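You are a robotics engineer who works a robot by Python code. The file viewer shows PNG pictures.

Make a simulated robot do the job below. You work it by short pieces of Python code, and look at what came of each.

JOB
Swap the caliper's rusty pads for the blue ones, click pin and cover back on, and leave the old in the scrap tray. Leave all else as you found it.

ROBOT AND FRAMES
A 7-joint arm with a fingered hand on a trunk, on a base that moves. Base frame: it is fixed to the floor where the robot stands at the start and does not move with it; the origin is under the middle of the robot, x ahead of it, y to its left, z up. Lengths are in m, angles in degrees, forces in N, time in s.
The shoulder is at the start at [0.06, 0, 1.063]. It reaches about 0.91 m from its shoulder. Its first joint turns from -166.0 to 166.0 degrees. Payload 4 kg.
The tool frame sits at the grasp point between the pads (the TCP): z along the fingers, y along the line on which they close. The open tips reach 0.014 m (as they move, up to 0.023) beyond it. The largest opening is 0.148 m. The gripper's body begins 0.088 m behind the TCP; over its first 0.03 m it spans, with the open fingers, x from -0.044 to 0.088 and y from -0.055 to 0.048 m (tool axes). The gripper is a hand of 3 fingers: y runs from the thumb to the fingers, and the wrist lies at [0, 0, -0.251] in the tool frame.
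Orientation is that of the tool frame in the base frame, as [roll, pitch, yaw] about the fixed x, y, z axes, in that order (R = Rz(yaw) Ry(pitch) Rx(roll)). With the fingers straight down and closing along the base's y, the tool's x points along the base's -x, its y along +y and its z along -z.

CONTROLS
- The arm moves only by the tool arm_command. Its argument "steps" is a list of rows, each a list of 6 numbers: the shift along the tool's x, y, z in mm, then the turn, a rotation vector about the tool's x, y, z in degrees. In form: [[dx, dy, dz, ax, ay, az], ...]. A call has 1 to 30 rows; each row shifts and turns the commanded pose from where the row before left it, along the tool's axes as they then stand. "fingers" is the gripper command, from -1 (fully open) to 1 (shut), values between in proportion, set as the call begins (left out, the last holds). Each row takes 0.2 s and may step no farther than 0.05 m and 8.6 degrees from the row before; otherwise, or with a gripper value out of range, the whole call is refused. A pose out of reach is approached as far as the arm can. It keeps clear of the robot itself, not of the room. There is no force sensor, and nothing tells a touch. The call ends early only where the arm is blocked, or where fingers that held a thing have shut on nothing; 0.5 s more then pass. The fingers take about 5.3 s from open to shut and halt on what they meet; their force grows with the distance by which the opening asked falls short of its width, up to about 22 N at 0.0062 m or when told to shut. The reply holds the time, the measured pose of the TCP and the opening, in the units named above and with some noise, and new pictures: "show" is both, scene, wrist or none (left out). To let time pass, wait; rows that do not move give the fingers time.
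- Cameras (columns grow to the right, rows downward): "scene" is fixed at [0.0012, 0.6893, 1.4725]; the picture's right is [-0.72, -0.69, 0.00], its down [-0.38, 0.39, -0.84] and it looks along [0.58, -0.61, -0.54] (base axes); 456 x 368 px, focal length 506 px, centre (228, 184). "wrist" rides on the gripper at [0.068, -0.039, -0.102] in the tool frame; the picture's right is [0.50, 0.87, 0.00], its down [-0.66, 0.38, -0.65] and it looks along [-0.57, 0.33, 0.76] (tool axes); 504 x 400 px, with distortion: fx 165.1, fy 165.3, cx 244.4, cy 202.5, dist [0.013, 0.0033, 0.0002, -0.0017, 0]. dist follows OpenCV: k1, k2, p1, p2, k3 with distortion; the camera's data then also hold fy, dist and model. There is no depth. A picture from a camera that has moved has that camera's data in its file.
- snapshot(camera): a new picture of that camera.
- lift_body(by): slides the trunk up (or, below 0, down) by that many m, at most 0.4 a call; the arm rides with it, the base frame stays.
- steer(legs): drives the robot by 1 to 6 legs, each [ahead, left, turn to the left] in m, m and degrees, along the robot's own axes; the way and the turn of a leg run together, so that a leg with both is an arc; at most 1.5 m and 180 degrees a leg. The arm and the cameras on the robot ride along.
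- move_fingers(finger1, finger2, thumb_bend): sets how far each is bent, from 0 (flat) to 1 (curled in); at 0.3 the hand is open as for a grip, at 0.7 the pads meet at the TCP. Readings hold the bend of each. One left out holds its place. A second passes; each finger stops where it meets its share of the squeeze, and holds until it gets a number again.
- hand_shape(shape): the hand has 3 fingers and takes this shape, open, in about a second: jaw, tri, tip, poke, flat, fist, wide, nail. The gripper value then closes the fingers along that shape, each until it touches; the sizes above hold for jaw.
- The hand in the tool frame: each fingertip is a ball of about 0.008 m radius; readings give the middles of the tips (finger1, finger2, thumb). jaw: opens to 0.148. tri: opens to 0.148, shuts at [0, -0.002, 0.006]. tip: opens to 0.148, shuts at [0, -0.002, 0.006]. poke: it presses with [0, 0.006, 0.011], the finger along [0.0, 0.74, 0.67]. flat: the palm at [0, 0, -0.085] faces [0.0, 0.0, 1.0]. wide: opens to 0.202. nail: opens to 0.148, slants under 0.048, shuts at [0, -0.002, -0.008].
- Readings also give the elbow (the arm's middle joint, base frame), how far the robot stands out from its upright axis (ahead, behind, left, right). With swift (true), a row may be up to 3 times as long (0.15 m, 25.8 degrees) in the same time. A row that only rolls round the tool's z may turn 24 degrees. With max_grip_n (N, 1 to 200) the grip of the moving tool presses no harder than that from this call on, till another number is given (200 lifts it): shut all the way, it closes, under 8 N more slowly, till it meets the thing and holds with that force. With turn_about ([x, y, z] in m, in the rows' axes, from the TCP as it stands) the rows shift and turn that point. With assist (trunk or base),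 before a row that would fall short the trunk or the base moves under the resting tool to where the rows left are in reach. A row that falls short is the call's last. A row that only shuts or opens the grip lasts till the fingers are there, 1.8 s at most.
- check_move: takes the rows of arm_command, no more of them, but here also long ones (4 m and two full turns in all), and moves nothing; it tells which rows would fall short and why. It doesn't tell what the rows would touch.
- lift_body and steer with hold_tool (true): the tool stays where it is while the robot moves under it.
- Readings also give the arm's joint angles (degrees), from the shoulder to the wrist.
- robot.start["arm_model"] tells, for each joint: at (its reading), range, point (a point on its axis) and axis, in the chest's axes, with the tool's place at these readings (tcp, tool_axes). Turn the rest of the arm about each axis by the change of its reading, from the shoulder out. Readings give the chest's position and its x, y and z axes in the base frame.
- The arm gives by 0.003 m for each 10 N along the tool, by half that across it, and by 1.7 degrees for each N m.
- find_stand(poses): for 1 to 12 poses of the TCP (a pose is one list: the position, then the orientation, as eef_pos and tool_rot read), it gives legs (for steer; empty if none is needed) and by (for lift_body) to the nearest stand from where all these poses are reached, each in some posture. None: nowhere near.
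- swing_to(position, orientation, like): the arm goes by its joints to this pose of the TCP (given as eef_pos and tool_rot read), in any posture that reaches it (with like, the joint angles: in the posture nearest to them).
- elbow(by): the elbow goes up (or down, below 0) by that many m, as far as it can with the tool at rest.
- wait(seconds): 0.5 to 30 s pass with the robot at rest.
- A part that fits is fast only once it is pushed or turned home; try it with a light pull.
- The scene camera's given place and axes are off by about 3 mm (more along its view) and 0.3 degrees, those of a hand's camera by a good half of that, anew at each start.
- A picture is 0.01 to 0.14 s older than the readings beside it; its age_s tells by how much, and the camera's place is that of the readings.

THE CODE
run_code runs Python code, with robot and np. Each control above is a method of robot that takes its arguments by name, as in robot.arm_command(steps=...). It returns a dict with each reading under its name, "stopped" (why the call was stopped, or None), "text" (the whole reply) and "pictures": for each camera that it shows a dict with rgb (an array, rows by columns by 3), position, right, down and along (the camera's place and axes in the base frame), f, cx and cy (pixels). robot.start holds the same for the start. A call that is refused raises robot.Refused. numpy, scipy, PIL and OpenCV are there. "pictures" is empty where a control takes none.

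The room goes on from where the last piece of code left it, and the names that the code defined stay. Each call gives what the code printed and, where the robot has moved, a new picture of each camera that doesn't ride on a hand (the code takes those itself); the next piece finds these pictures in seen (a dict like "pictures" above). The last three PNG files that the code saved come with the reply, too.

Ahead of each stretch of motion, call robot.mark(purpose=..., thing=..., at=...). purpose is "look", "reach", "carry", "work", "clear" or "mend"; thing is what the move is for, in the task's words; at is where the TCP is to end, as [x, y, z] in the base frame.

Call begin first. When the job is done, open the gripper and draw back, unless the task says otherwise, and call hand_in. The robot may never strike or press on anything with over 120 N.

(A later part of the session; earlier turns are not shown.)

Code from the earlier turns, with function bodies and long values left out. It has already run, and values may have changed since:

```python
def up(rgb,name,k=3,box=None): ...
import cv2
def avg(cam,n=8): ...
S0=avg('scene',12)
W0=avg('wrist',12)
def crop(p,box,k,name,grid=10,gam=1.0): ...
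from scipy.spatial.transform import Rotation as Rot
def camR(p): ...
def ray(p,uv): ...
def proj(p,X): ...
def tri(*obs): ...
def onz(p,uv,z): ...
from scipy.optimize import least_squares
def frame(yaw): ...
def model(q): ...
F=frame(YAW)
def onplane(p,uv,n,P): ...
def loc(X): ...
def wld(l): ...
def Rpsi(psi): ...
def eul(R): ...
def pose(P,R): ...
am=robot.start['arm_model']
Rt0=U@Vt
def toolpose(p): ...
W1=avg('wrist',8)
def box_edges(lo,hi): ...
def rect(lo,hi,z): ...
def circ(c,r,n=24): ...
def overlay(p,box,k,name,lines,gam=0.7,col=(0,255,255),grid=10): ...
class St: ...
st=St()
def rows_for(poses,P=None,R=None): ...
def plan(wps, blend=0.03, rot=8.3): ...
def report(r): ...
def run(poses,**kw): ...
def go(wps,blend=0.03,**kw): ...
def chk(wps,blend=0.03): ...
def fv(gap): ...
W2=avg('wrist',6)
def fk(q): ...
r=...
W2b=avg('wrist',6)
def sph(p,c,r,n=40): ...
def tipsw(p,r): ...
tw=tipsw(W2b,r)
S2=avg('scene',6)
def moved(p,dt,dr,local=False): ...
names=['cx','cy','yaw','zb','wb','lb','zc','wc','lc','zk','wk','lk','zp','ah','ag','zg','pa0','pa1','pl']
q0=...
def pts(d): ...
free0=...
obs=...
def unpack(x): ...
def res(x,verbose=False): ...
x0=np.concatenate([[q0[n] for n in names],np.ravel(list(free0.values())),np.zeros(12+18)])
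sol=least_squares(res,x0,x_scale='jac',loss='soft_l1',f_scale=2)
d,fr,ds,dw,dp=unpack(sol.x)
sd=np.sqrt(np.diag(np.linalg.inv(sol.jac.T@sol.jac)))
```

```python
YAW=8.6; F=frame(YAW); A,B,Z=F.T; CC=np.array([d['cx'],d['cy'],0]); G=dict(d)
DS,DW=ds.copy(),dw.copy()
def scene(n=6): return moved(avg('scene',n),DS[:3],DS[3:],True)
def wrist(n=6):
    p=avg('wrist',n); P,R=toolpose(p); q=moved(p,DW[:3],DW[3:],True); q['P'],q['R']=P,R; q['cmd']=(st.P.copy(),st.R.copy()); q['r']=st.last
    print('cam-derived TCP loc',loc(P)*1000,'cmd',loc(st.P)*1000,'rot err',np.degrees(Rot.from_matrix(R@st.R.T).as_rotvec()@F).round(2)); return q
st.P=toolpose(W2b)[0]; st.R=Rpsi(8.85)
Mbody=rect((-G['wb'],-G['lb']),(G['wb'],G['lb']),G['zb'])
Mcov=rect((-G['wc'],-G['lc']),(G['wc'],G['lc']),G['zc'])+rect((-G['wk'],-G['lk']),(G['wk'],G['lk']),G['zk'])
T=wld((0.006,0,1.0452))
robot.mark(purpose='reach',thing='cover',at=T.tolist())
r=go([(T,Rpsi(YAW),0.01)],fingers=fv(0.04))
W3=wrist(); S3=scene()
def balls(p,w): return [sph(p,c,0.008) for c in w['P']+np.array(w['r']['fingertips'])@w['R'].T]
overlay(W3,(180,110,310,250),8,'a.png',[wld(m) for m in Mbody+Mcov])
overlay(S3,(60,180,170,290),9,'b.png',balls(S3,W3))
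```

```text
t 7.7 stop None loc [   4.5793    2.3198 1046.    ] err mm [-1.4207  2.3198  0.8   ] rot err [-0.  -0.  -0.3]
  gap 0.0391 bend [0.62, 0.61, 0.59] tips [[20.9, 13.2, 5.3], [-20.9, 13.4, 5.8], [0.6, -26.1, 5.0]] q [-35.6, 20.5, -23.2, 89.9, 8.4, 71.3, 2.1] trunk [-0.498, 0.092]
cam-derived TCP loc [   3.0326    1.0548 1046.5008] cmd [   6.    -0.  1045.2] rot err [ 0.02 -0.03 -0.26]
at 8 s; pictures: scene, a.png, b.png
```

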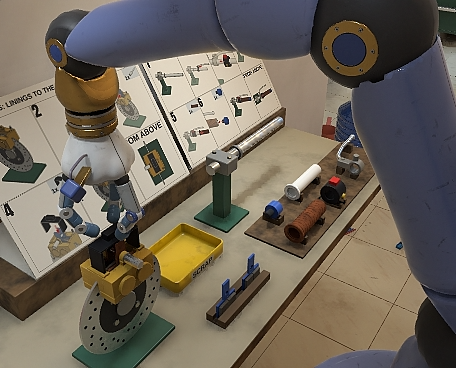

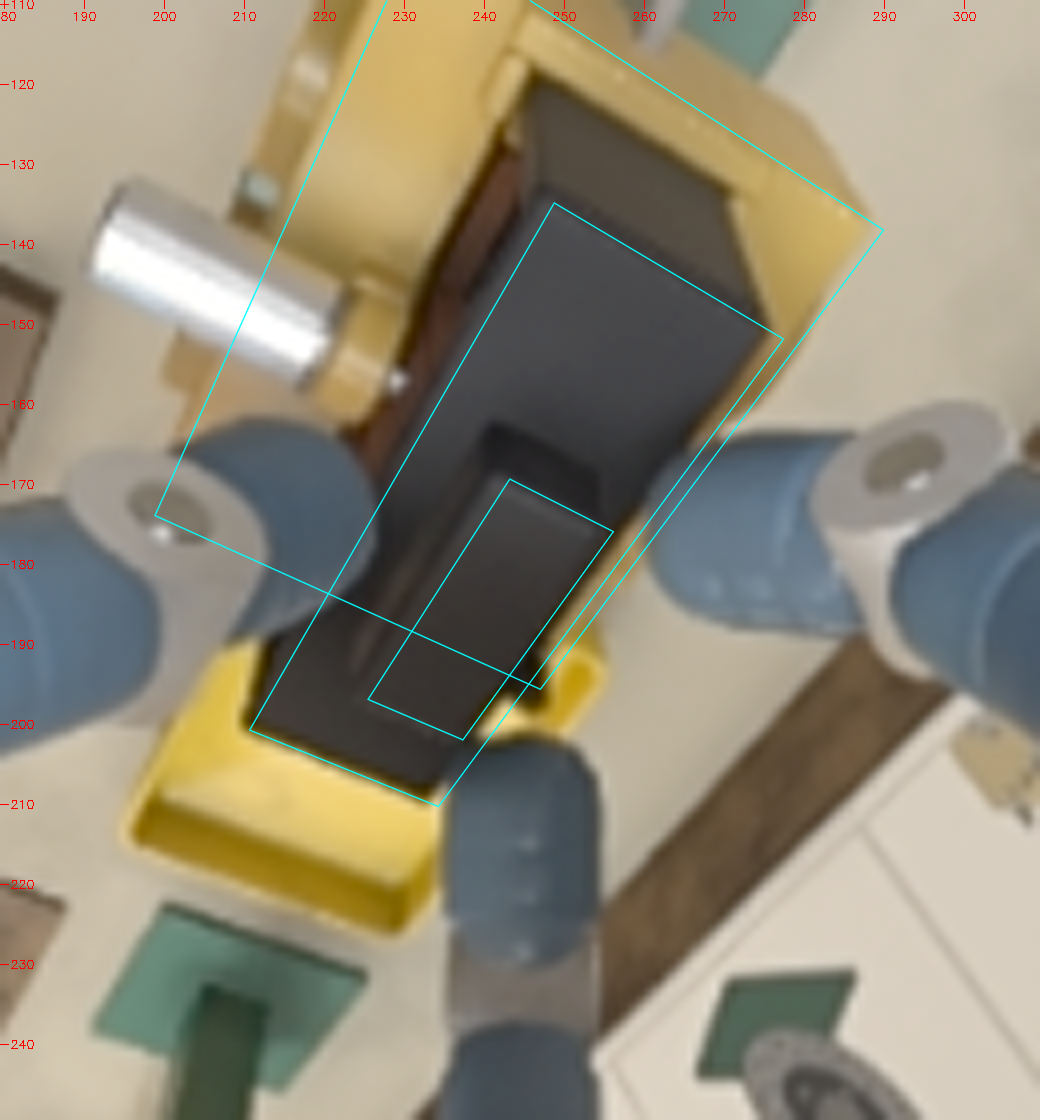

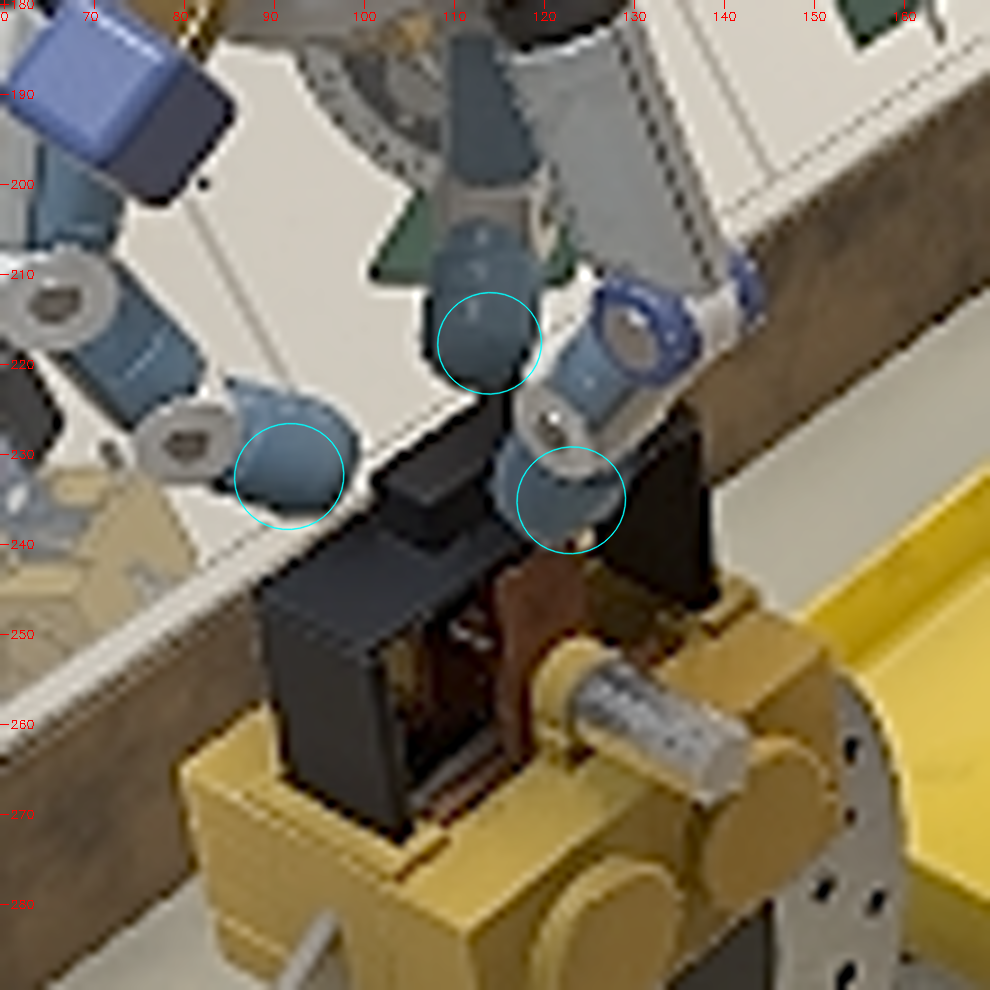

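```python
st.P=st.P+F@np.array([-0.0024,-0.0001,0.0015]); st.R=Rpsi(8.45)
T=wld((0.0055,-0.001,1.0445))
robot.mark(purpose='reach',thing='cover',at=T.tolist())
r=run([(T,Rpsi(YAW)),(T,Rpsi(YAW))],fingers=1)
W4=wrist(); S4=scene()
overlay(W4,(180,100,310,240),8,'a.png',[wld(m) for m in Mbody+Mcov])
overlay(S4,(60,180,170,290),9,'b.png',balls(S4,W4))
```

```text
t 8.6 stop None loc [   4.4813   -1.003  1043.4   ] err mm [-1.0187 -0.003  -1.1   ] rot err [-0.  -0.  -0.3]
  gap 0.0212 bend [0.62, 0.62, 0.65] tips [[18.1, 11.6, 6.0], [-16.9, 11.9, 6.6], [-0.6, -19.9, 7.6]] q [-35.2, 20.8, -23.2, 89.9, 8.5, 71.0, 1.8] trunk [-0.498, 0.092]
cam-derived TCP loc [   5.6715   -1.3635 1044.7078] cmd [   5.5   -1.  1044.5] rot err [ 0.01 -0.03 -0.02]
at 9 s; pictures: scene, a.png, b.png
```

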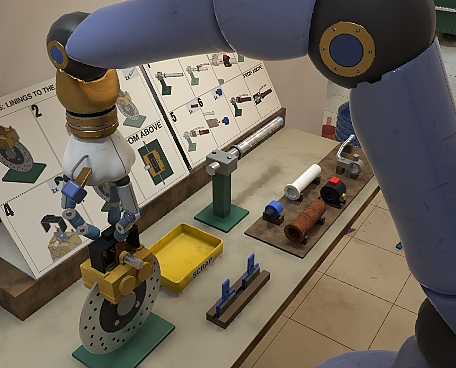

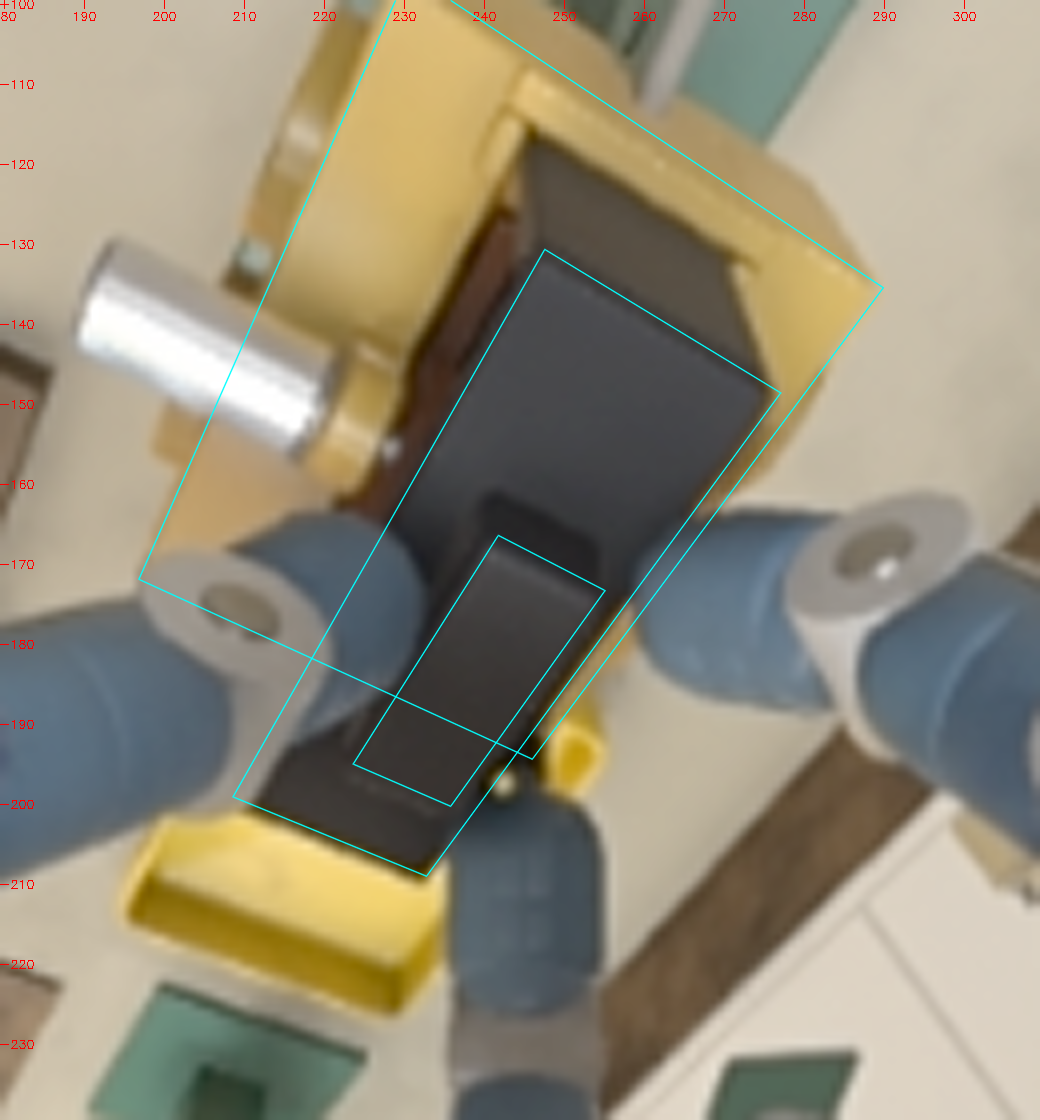

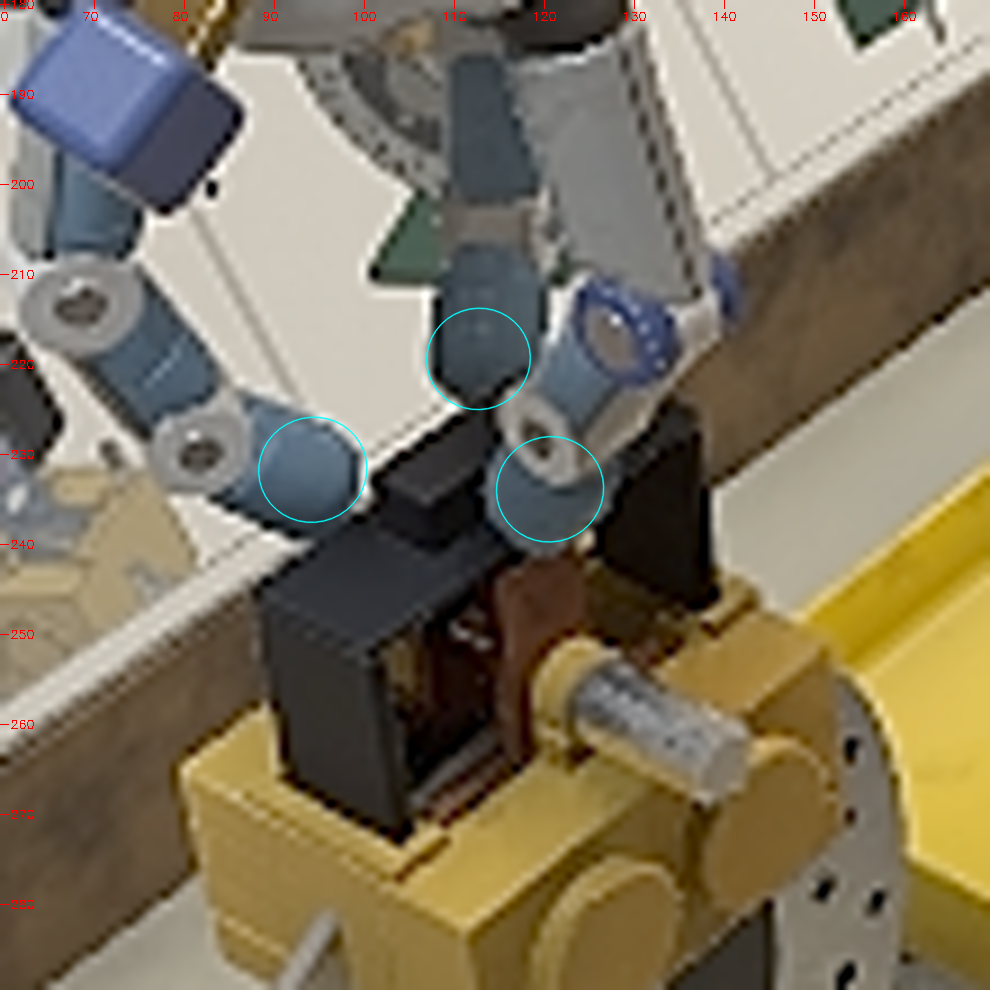

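```python
r=run([(st.P,st.R)],fingers=1)
print(r['text'])
W4=wrist(); S4=scene()
overlay(W4,(180,100,310,240),8,'a.png',[wld(m) for m in Mbody+Mcov])
overlay(S4,(60,180,170,290),9,'b.png',balls(S4,W4))
```

```text
t 9.3 stop None loc [   5.3206   -2.1413 1043.6   ] err mm [-0.1794 -1.1413 -0.9   ] rot err [-0.1 -0.1 -0.3]
  gap 0.0211 bend [0.63, 0.65, 0.63] tips [[18.6, 10.9, 6.6], [-12.5, 9.5, 7.9], [0.1, -21.0, 6.2]] q [-35.2, 20.9, -23.3, 89.8, 8.4, 70.9, 1.8] trunk [-0.498, 0.092]
t: 9.3
eef_pos: [0.5047, 0.3916, 1.0436]
tool_rot: [179.9, 0.1, 98.3]
finger_gap: 0.0211
shape: jaw
bend: [0.63, 0.65, 0.63]
fingertips: [[0.0186, 0.0109, 0.0066], [-0.0125, 0.0095, 0.0079], [0.0001, -0.021, 0.0062]]
joint angles: [-35.2, 20.9, -23.3, 89.8, 8.4, 70.9, 1.8]
elbow: [0.1942, 0.3311, 1.3675]
joints allow a turn about the tool's z of: [210.0, -180.0]
trunk travel left (down, up): [-0.498, 0.092]
robot x, y, heading: [0.0058, 0.256, -0.5]
stands out: [0.554, 0.285, 0.335, 0.292]
chest position: [0.0014, 0.2569, 1.0637]
chest axes: [[1.0, -0.0066, -0.0003], [0.0066, 1.0, 0.0001], [0.0003, -0.0001, 1.0]]
cam-derived TCP loc [   6.4471   -1.848  1046.0125] cmd [   5.5   -1.  1044.5] rot err [-0.01 -0.14 -0.08]
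at 9 s; pictures: scene, a.png, b.png
```

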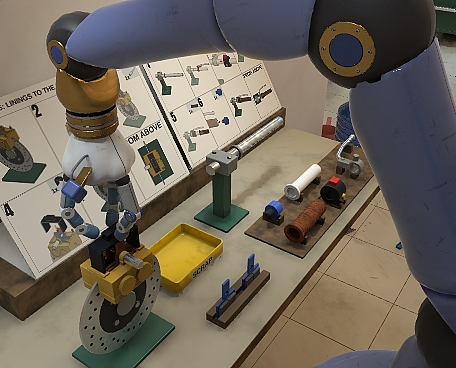

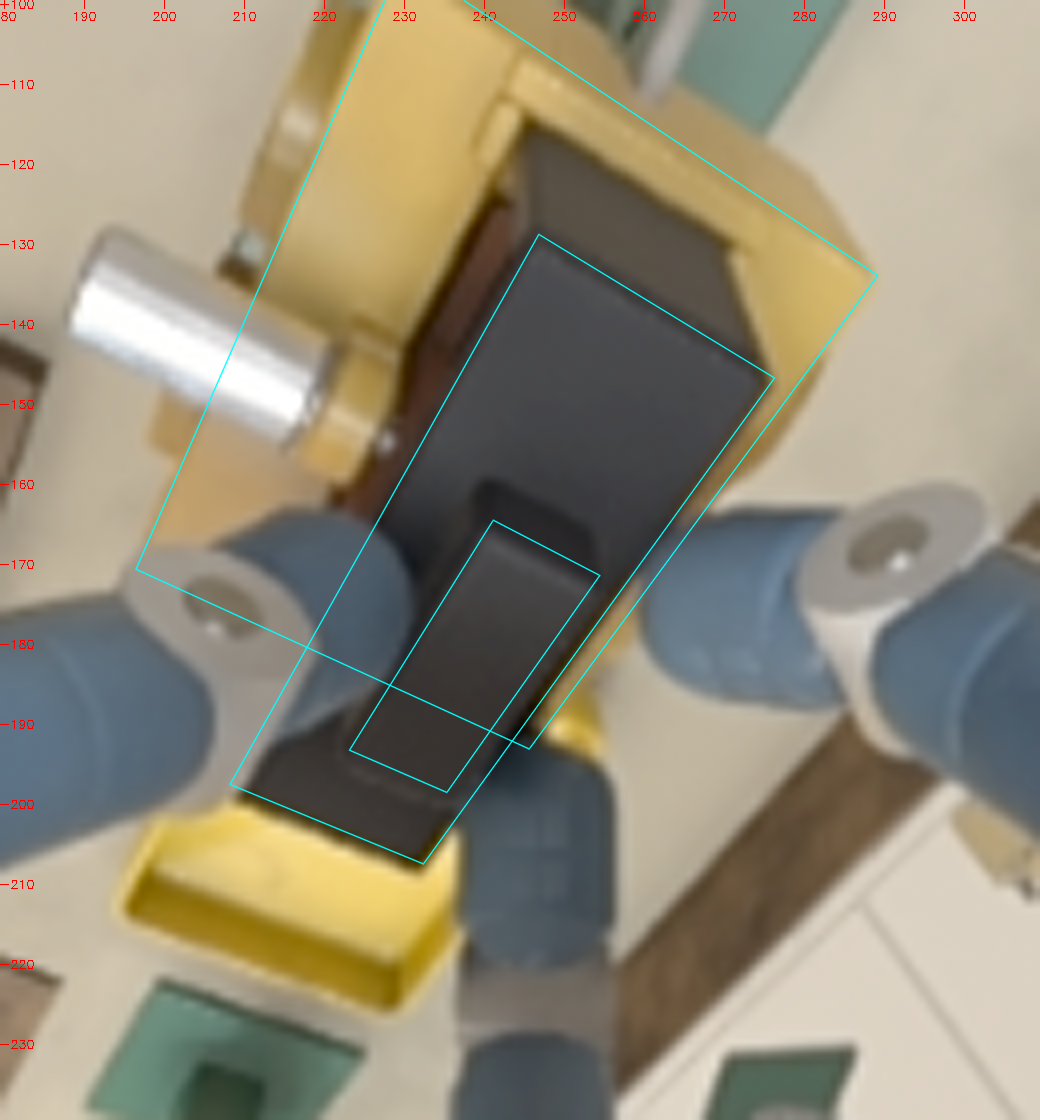

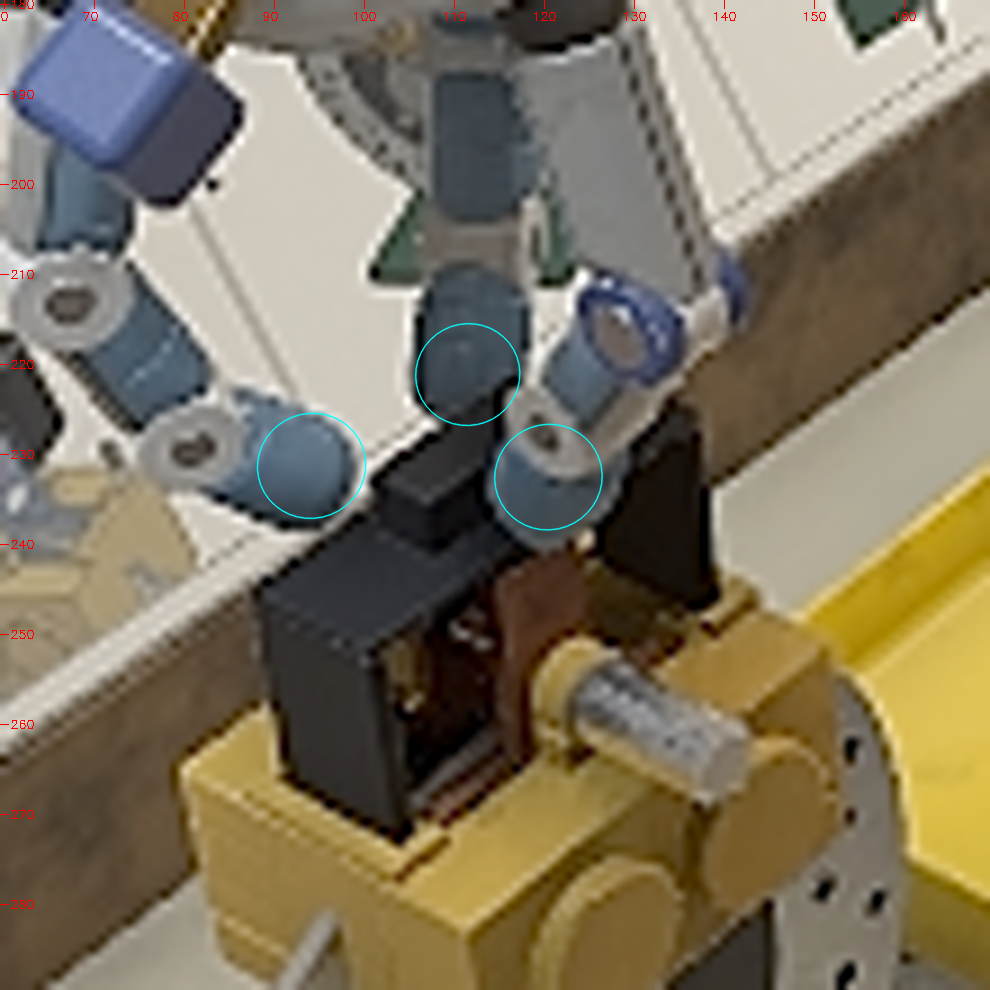

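```python
T=wld((0.0062,-0.0005,1.0338))
robot.mark(purpose='mend',thing='cover',at=T.tolist())
P=st.P.copy()
r=run([(P,st.R)]*3+plan([(T,Rpsi(YAW),0.005)]),fingers=fv(0.058))
W5=wrist(); S5=scene()
overlay(W5,(180,100,310,240),8,'a.png',[wld(m) for m in Mbody+Mcov]+balls(W5,W5))
overlay(S5,(60,180,170,290),9,'b.png',balls(S5,W5))
```

```text
t 11.6 stop None loc [   6.4555    0.0133 1032.7   ] err mm [ 0.2555  0.5133 -1.1   ] rot err [-0.  -0.  -0.3]
  gap 0.0583 bend [0.55, 0.54, 0.54] tips [[32.0, 17.8, 5.8], [-32.2, 19.5, 5.7], [0.9, -36.1, 6.7]] q [-35.2, 21.5, -23.0, 90.9, 8.8, 69.4, 1.7] trunk [-0.498, 0.092]
cam-derived TCP loc [   5.6367   -0.6251 1032.8485] cmd [   6.2   -0.5 1033.8] rot err [-0.01  0.09 -0.14]
at 12 s; pictures: scene, a.png, b.png
```

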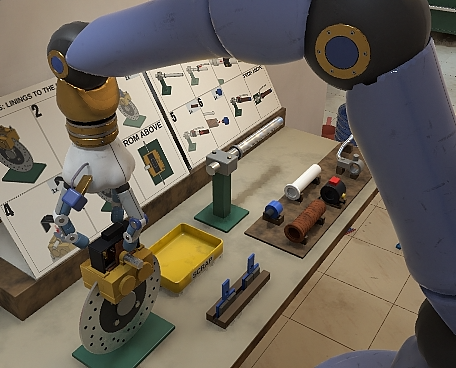

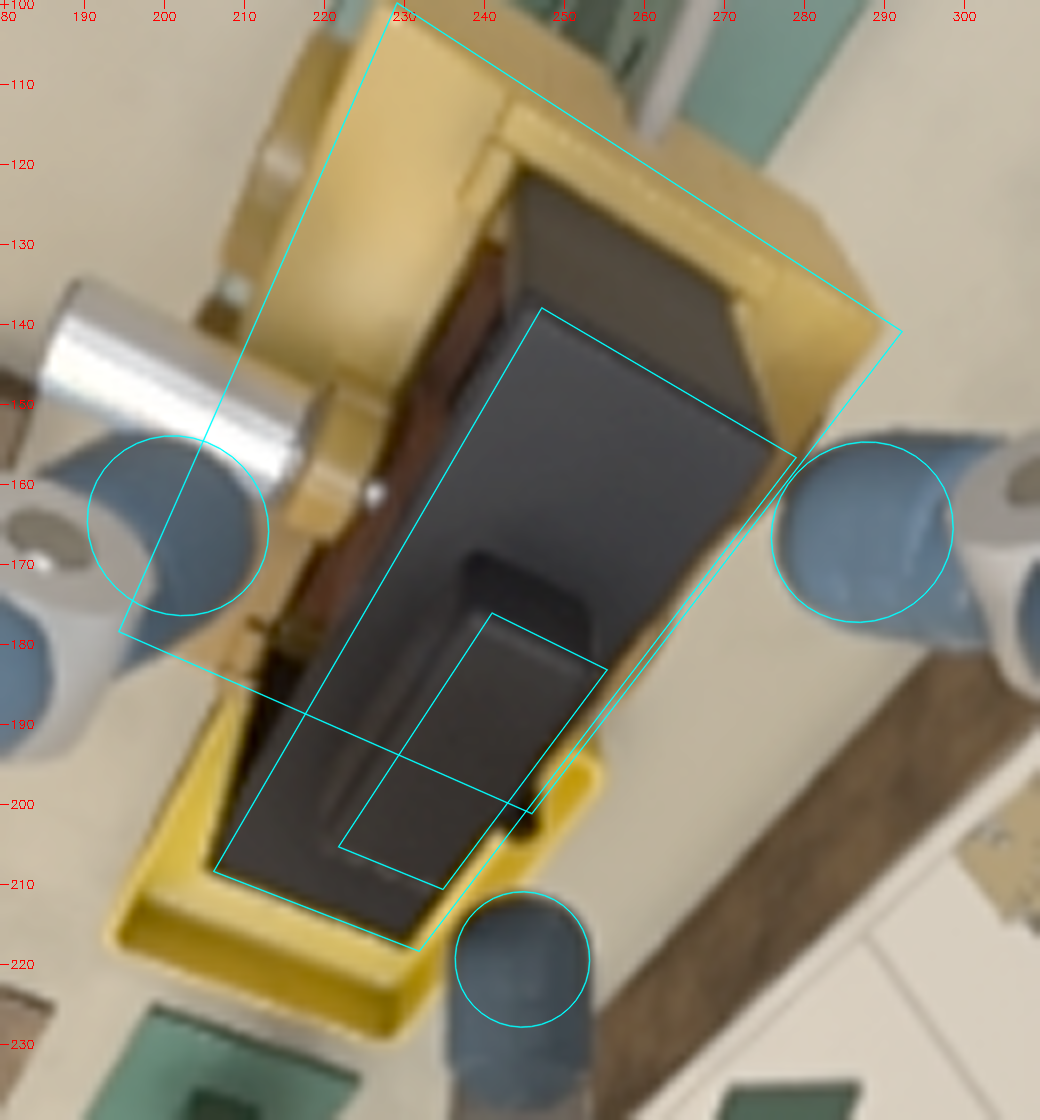

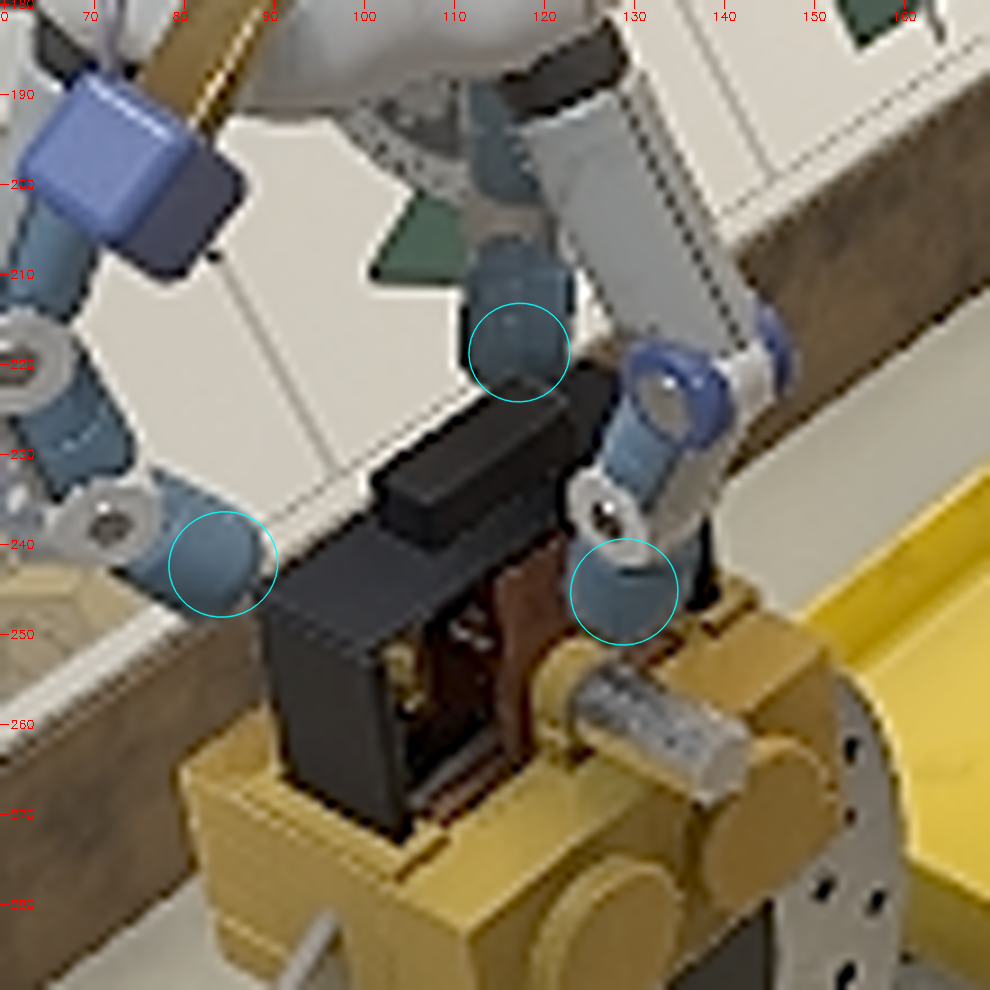

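```python
robot.mark(purpose='reach',thing='cover',at=st.P.tolist())
r=run([(st.P,st.R)],fingers=1)
W6=wrist(); S6=scene()
overlay(W6,(180,100,310,240),8,'a.png',[wld(m) for m in Mbody+Mcov]+balls(W6,W6))
overlay(S6,(60,180,170,290),9,'b.png',balls(S6,W6))
```

```text
t 15.0 stop None loc [   5.1552    0.1088 1033.9   ] err mm [-1.0448  0.6088  0.1   ] rot err [-0.  -0.1 -0.3]
  gap 0.0159 bend [0.76, 0.86, 0.65] tips [[-2.1, 2.6, -4.5], [18.6, -12.2, -13.6], [0.3, -9.0, -1.4]] q [-35.2, 21.4, -23.0, 91.0, 8.8, 69.3, 1.7] trunk [-0.498, 0.092]
cam-derived TCP loc [   5.3505   -0.3627 1032.4755] cmd [   6.2   -0.5 1033.8] rot err [-0.01  0.05 -0.14]
at 15 s; pictures: scene, a.png, b.png
```

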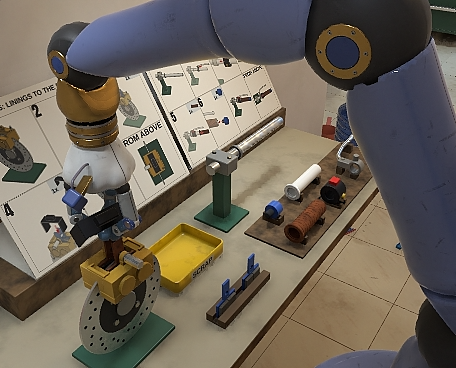

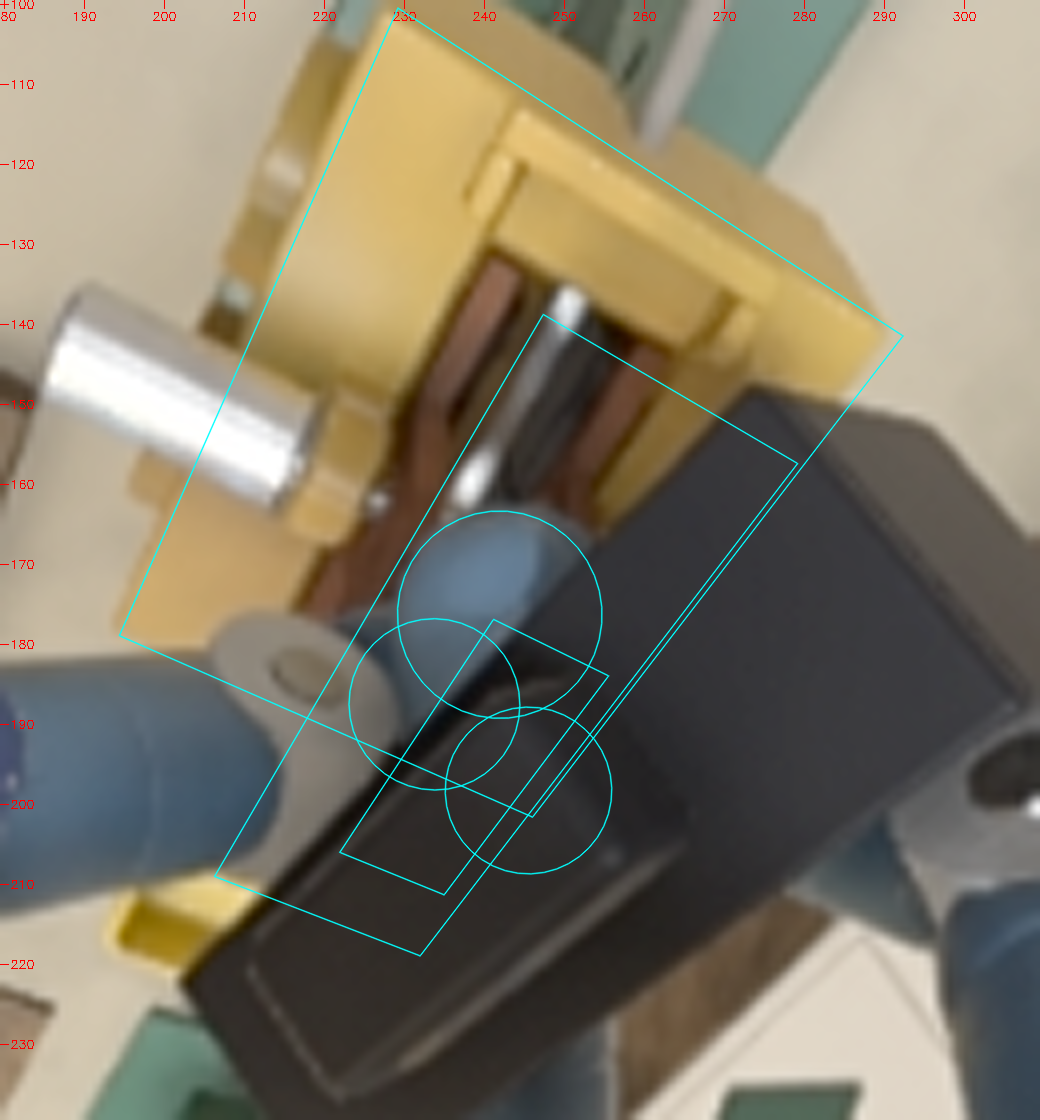

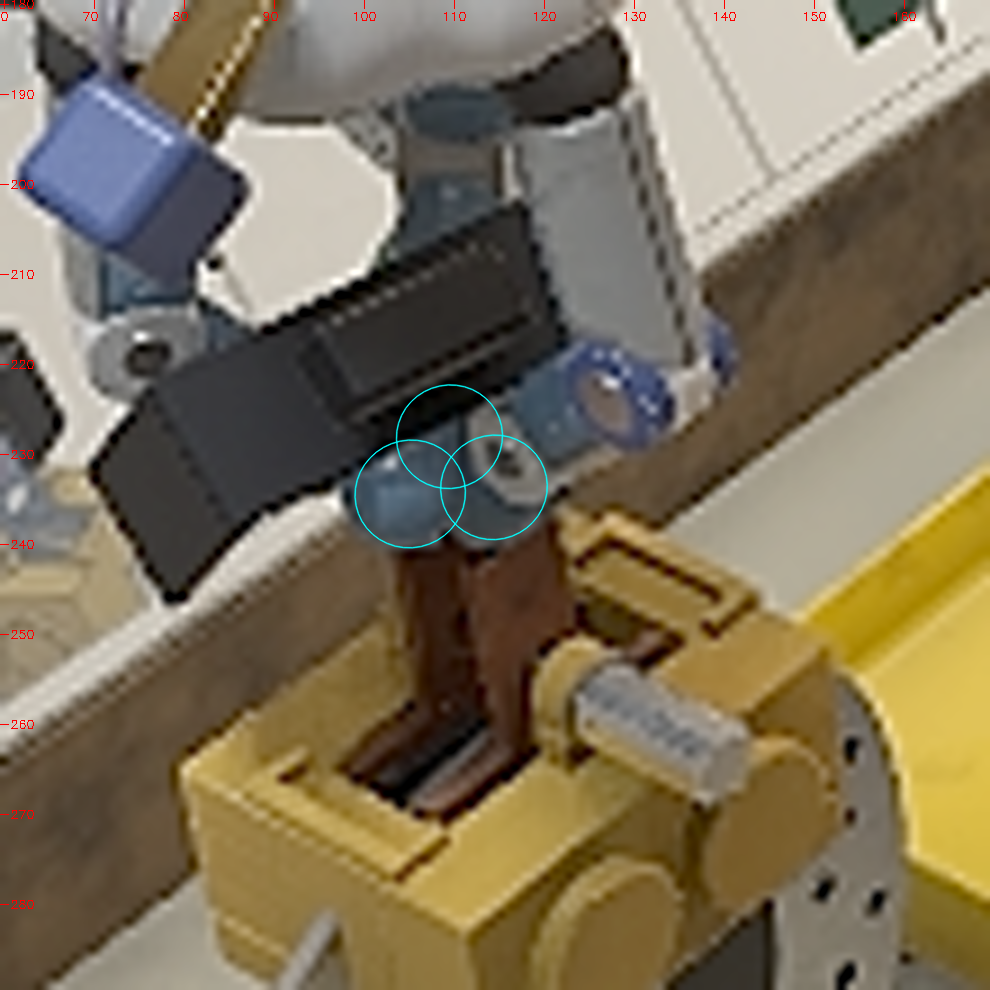

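```python
print(r['text'])
W6=wrist(); S6=scene(12)
crop(W6,(130,90,400,330),4,'a.png',gam=0.55,grid=20)
crop(S6,(55,180,150,265),12,'b.png',gam=0.5)
```

```text
t: 15.0
eef_pos: [0.5042, 0.3938, 1.0339]
tool_rot: [179.9, 0.0, 98.3]
finger_gap: 0.0159
shape: jaw
bend: [0.76, 0.86, 0.65]
fingertips: [[-0.0021, 0.0026, -0.0045], [0.0186, -0.0122, -0.0136], [0.0003, -0.009, -0.0014]]
joint angles: [-35.2, 21.4, -23.0, 91.0, 8.8, 69.3, 1.7]
elbow: [0.1954, 0.3316, 1.3641]
joints allow a turn about the tool's z of: [210.0, -180.0]
trunk travel left (down, up): [-0.498, 0.092]
robot x, y, heading: [0.0057, 0.256, -0.5]
stands out: [0.553, 0.285, 0.335, 0.291]
chest position: [0.0007, 0.2571, 1.0637]
chest axes: [[1.0, -0.0062, 0.0003], [0.0062, 1.0, -0.0001], [-0.0003, 0.0001, 1.0]]
cam-derived TCP loc [   5.3505   -0.3627 1032.4755] cmd [   6.2   -0.5 1033.8] rot err [-0.01  0.05 -0.14]
at 15 s; pictures: a.png, b.png
```

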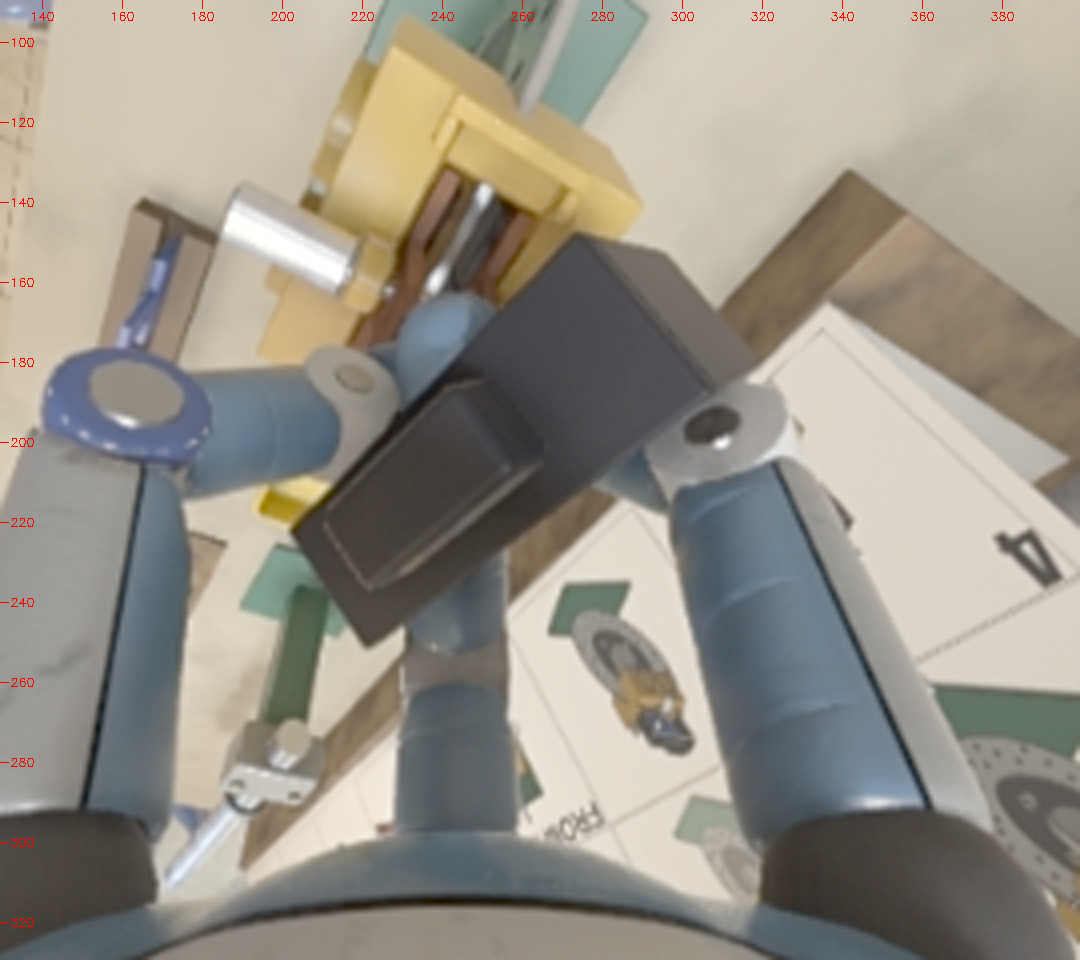

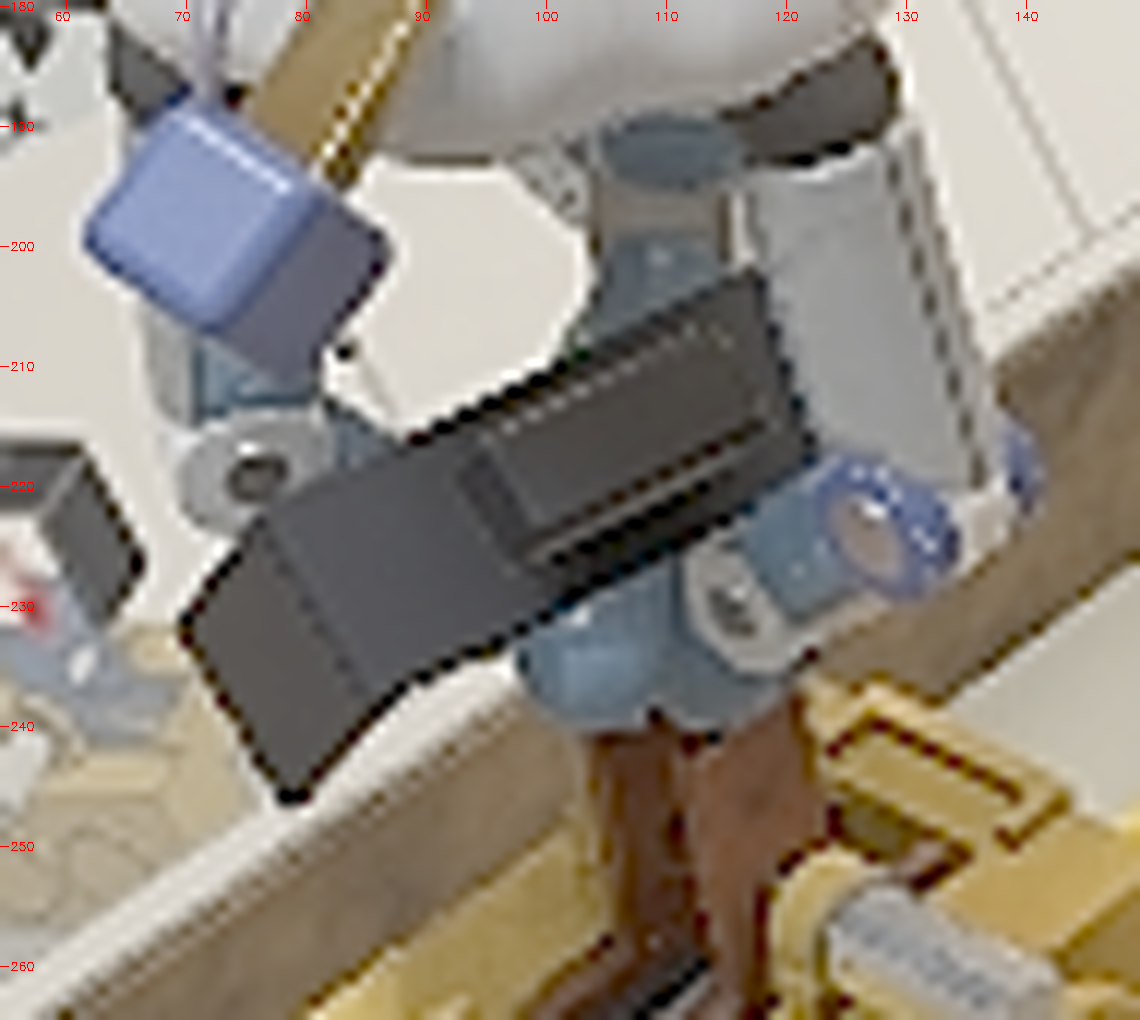

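```python
wc,lc,wk,lk=0.0126,0.0352,0.006,0.015
def covpts(h,hk=0.010):
    return dict(FL=(-wc,lc,0),BL=(wc,lc,0),FR=(-wc,-lc,0),BR=(wc,-lc,0),lFL=(-wc,lc,-h),lBL=(wc,lc,-h),lFR=(-wc,-lc,-h),lBR=(wc,-lc,-h),kFL=(-wk,lk,hk),kBL=(wk,lk,hk),kFR=(-wk,-lk,hk),kBR=(wk,-lk,hk))
def shifted(p,dl):
    q=dict(p); q['position']=p['position']+F@np.array(dl)
    if 'P' in p: q['P']=p['P']+F@np.array(dl)
    return q
W6c=shifted(W6,(0.0017,0,0.0012))
o6=[(W6c,dict(FL=(273.3,148),BL=(307.5,187.5),FR=(202,222),BR=(221.3,251.5),lFL=(295.5,152.5),lBL=(318.5,179),kBL=(258,206),kFR=(210.5,220.5),kBR=(221.5,236.7))),(S6,dict(FL=(86,238),BL=(76.3,222),BR=(117.7,202),lFL=(78.8,247),lBL=(69.5,232)))]
def rs(x):
    R=Rot.from_rotvec(x[3:6]).as_matrix(); m=covpts(x[6],x[7])
    return np.concatenate([(proj(p,[wld(x[:3]+R@np.array(m[k])) for k in o])-np.array(list(o.values()))).ravel() for p,o in o6])
s=least_squares(rs,[0,0.01,1.06,0,-0.8,0,0.04,0.01]); print(s.x,s.fun.round(1))
Rc=Rot.from_rotvec(s.x[3:6]).as_matrix(); Pc=s.x[:3]; print(Rc)
for k,v in covpts(s.x[6],s.x[7]).items(): print(k,(Pc+Rc@np.array(v))*1000)
tl=loc(W6c['P']+np.array(r['fingertips'])@W6c['R'].T); print(tl*1000,'in cover frame',(tl-Pc)@Rc*1000)
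for n,a,b in [('th j2',(127.3,224.3),(163.3,187.5)),('th j3',(115.3,230.3),(217.7,183.7)),('f1 j2',(76,219),(307.5,195.7))]:
    X,e=tri((S6,a),(W6c,b)); print(n,loc(X)*1000,e,'tool',(X-W6c['P'])@W6c['R']*1000,'cover',(loc(X)-Pc)@Rc*1000)
```

```text
[ 0.0014  0.0096  1.0647 -0.0514 -0.6951 -0.1568  0.0427  0.0129] [ 0.5 -0.5 -0.2 -0.4  0.2 -0.2  1.   0.1 -0.7 -0.2 -0.1  0.5 -0.2  0.5 -0.4 -0.9  0.4  0.  -0.  -0.3 -0.4 -0.6  2.8 -2.5 -0.4  0.6 -0.7  0.1]
[[ 0.7568  0.1609 -0.6336]
 [-0.1267  0.987   0.0994]
 [ 0.6413  0.0051  0.7673]]
FL [  -2.5195   45.899  1056.8119]
BL [  16.5511   42.7064 1072.9724]
FR [ -13.8483  -23.5826 1056.4543]
BR [   5.2222  -26.7751 1072.6148]
lFL [  24.5167   41.6594 1024.0699]
lBL [  43.5872   38.4668 1040.2304]
lFR [  13.1879  -27.8222 1023.7123]
lBR [  32.2584  -31.0148 1039.8728]
kFL [  -8.9523   26.4086 1070.8444]
kBL [   0.1289   24.8884 1078.5399]
kFR [ -13.7799   -3.2    1070.692 ]
kBR [  -4.6987   -4.7203 1078.3875]
[[   9.6494   -2.4683 1038.1735]
 [  -5.0923   18.2689 1047.2835]
 [  -1.9475   -0.0406 1035.0833]] in cover frame [[ -9.216  -10.6728 -26.8161]
 [-17.157    7.4679  -8.426 ]
 [-20.2814 -10.1586 -21.5985]]
th j2 [ -41.8202    8.154  1072.2249] [array([ 0., -0.]), array([ 0. , -0.1])] tool [  8.3922 -48.925  -38.5078] cover [-27.6753  -8.2986  32.9757]
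th j3 [ -16.7273    8.312  1051.0972] [array([ 0., -0.]), array([ 0., -0.])] tool [  8.6143 -23.8141 -17.4021] cover [-22.2549  -4.2121   0.8825]
f1 j2 [  20.5894   38.945  1072.7978] [array([0.1, 0. ]), array([ 0.3, -0. ])] tool [ 39.3349  13.4089 -39.1397] cover [16.0206 32.1366 -3.0663]
at 15 s; pictures: none, as the robot has not moved
```

```python
for uv in [(231,367),(288,297)]: print('table edge',loc(onz(S6,uv,0.80)))
# cover in tool frame
Rt=W6c['R']; Pt=W6c['P']
Rct=Rt.T@F@Rc; Pct=Rt.T@(wld(Pc)-Pt); print(Pct)
def hand_for(Pl,Rl,Pot,Rot_):
    R=F@Rl@Rot_.T; return wld(Pl)-R@Pot,R
Pg,Rg=hand_for((-0.103,0.06,0.8427+0.022),frame(60),Pct,Rct); print(loc(Pg),eul(Rg))
def slerp(R0,R1,t): return R0@Rot.from_rotvec(Rot.from_matrix(R0.T@R1).as_rotvec()*t).as_matrix()
wp=[(st.P+Z*0.04,st.R,0.008),(wld((-0.115,0.045,1.06)),Rpsi(55),0.014),(Pg+Z*0.03,Rg,0.014),(Pg,Rg,0.008)]
ps=plan(wp); print(len(ps))
print(robot.check_move(steps=rows_for(ps[1::2]+[ps[-1]]))['text'])
```

```text
table edge [-0.1602 -0.0595  0.8   ]
table edge [-0.1603 -0.2424  0.8   ]
[ 0.0099 -0.0058 -0.031 ]
[-0.1023  0.0431  0.8363] [-140.3921   -5.6068  165.812 ]
32
every row is in reach
fingertips at the last pose, as now bent (base frame): [[0.395, 0.424, 0.838], [0.374, 0.425, 0.857], [0.39, 0.415, 0.842]]
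at 15 s; pictures: scene
```

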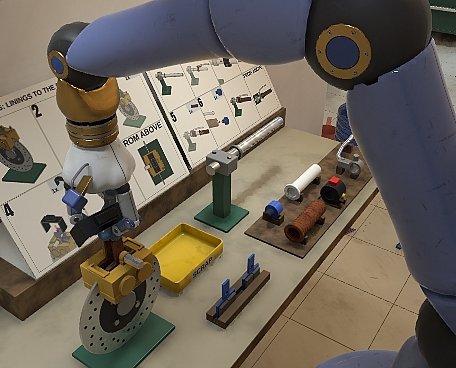

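```python
Pg,Rg=hand_for((-0.095,0.065,0.8427+0.025),frame(60),Pct,Rct)
wp=[(st.P+Z*0.035,st.R,0.008),(wld((-0.112,0.055,1.06)),Rpsi(58),0.014),(Pg+Z*0.02,Rg,0.014),(Pg,Rg,0.008)]
ps=plan(wp); print(len(ps))
robot.mark(purpose='carry',thing='cover',at=Pg.tolist())
r=run(ps[:5])
W7=wrist(); S7=scene()
dif=np.abs(W7['rgb'][190:235,225:280].astype(float)-W6['rgb'][190:235,225:280]).mean(); print('diff',dif)
crop(W7,(130,70,400,330),4,'a.png',gam=0.55,grid=20)
crop(S7,(55,160,165,300),8,'b.png',gam=0.6)
```

```text
30
t: 15.6
eef_pos: [0.5057, 0.3949, 1.0349]
tool_rot: [179.9, 0.0, 98.3]
finger_gap: 0.0
shape: jaw
bend: [0.79, 0.86, 0.73]
fingertips: [[-0.0125, 0.0022, -0.0056], [0.0195, -0.0137, -0.0127], [0.0002, -0.0027, -0.0003]]
joint angles: [-35.2, 21.3, -23.0, 90.7, 8.7, 69.7, 1.8]
elbow: [0.1954, 0.3339, 1.3664]
joints allow a turn about the tool's z of: [210.0, -190.0]
trunk travel left (down, up): [-0.498, 0.092]
robot x, y, heading: [0.0058, 0.256, -0.5]
stands out: [0.554, 0.285, 0.335, 0.291]
chest position: [0.0011, 0.2571, 1.0637]
chest axes: [[1.0, -0.0064, 0.0], [0.0064, 1.0, -0.0001], [0.0, 0.0001, 1.0]]
stopped in row 1: the held thing left the tool; the commanded pose is now the measured one
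t 15.6 stop stopped in row 1: the held thing left the tool; the commanded pose is now the measured one loc [   6.8028    0.9721 1034.9   ] err mm [ 12.9032  -4.3034 -32.7299] rot err [ 0.   -0.1  -5.44]
  gap 0.0 bend [0.79, 0.86, 0.73] tips [[-12.5, 2.2, -5.6], [19.5, -13.7, -12.7], [0.2, -2.7, -0.3]] q [-35.2, 21.3, -23.0, 90.7, 8.7, 69.7, 1.8] trunk [-0.498, 0.092]
cam-derived TCP loc [   5.6455   -0.077  1037.268 ] cmd [  -6.1004    5.2756 1067.6299] rot err [ 0.14  0.09 -5.33]
diff 19.79286195286195
at 16 s; pictures: scene, a.png, b.png
```

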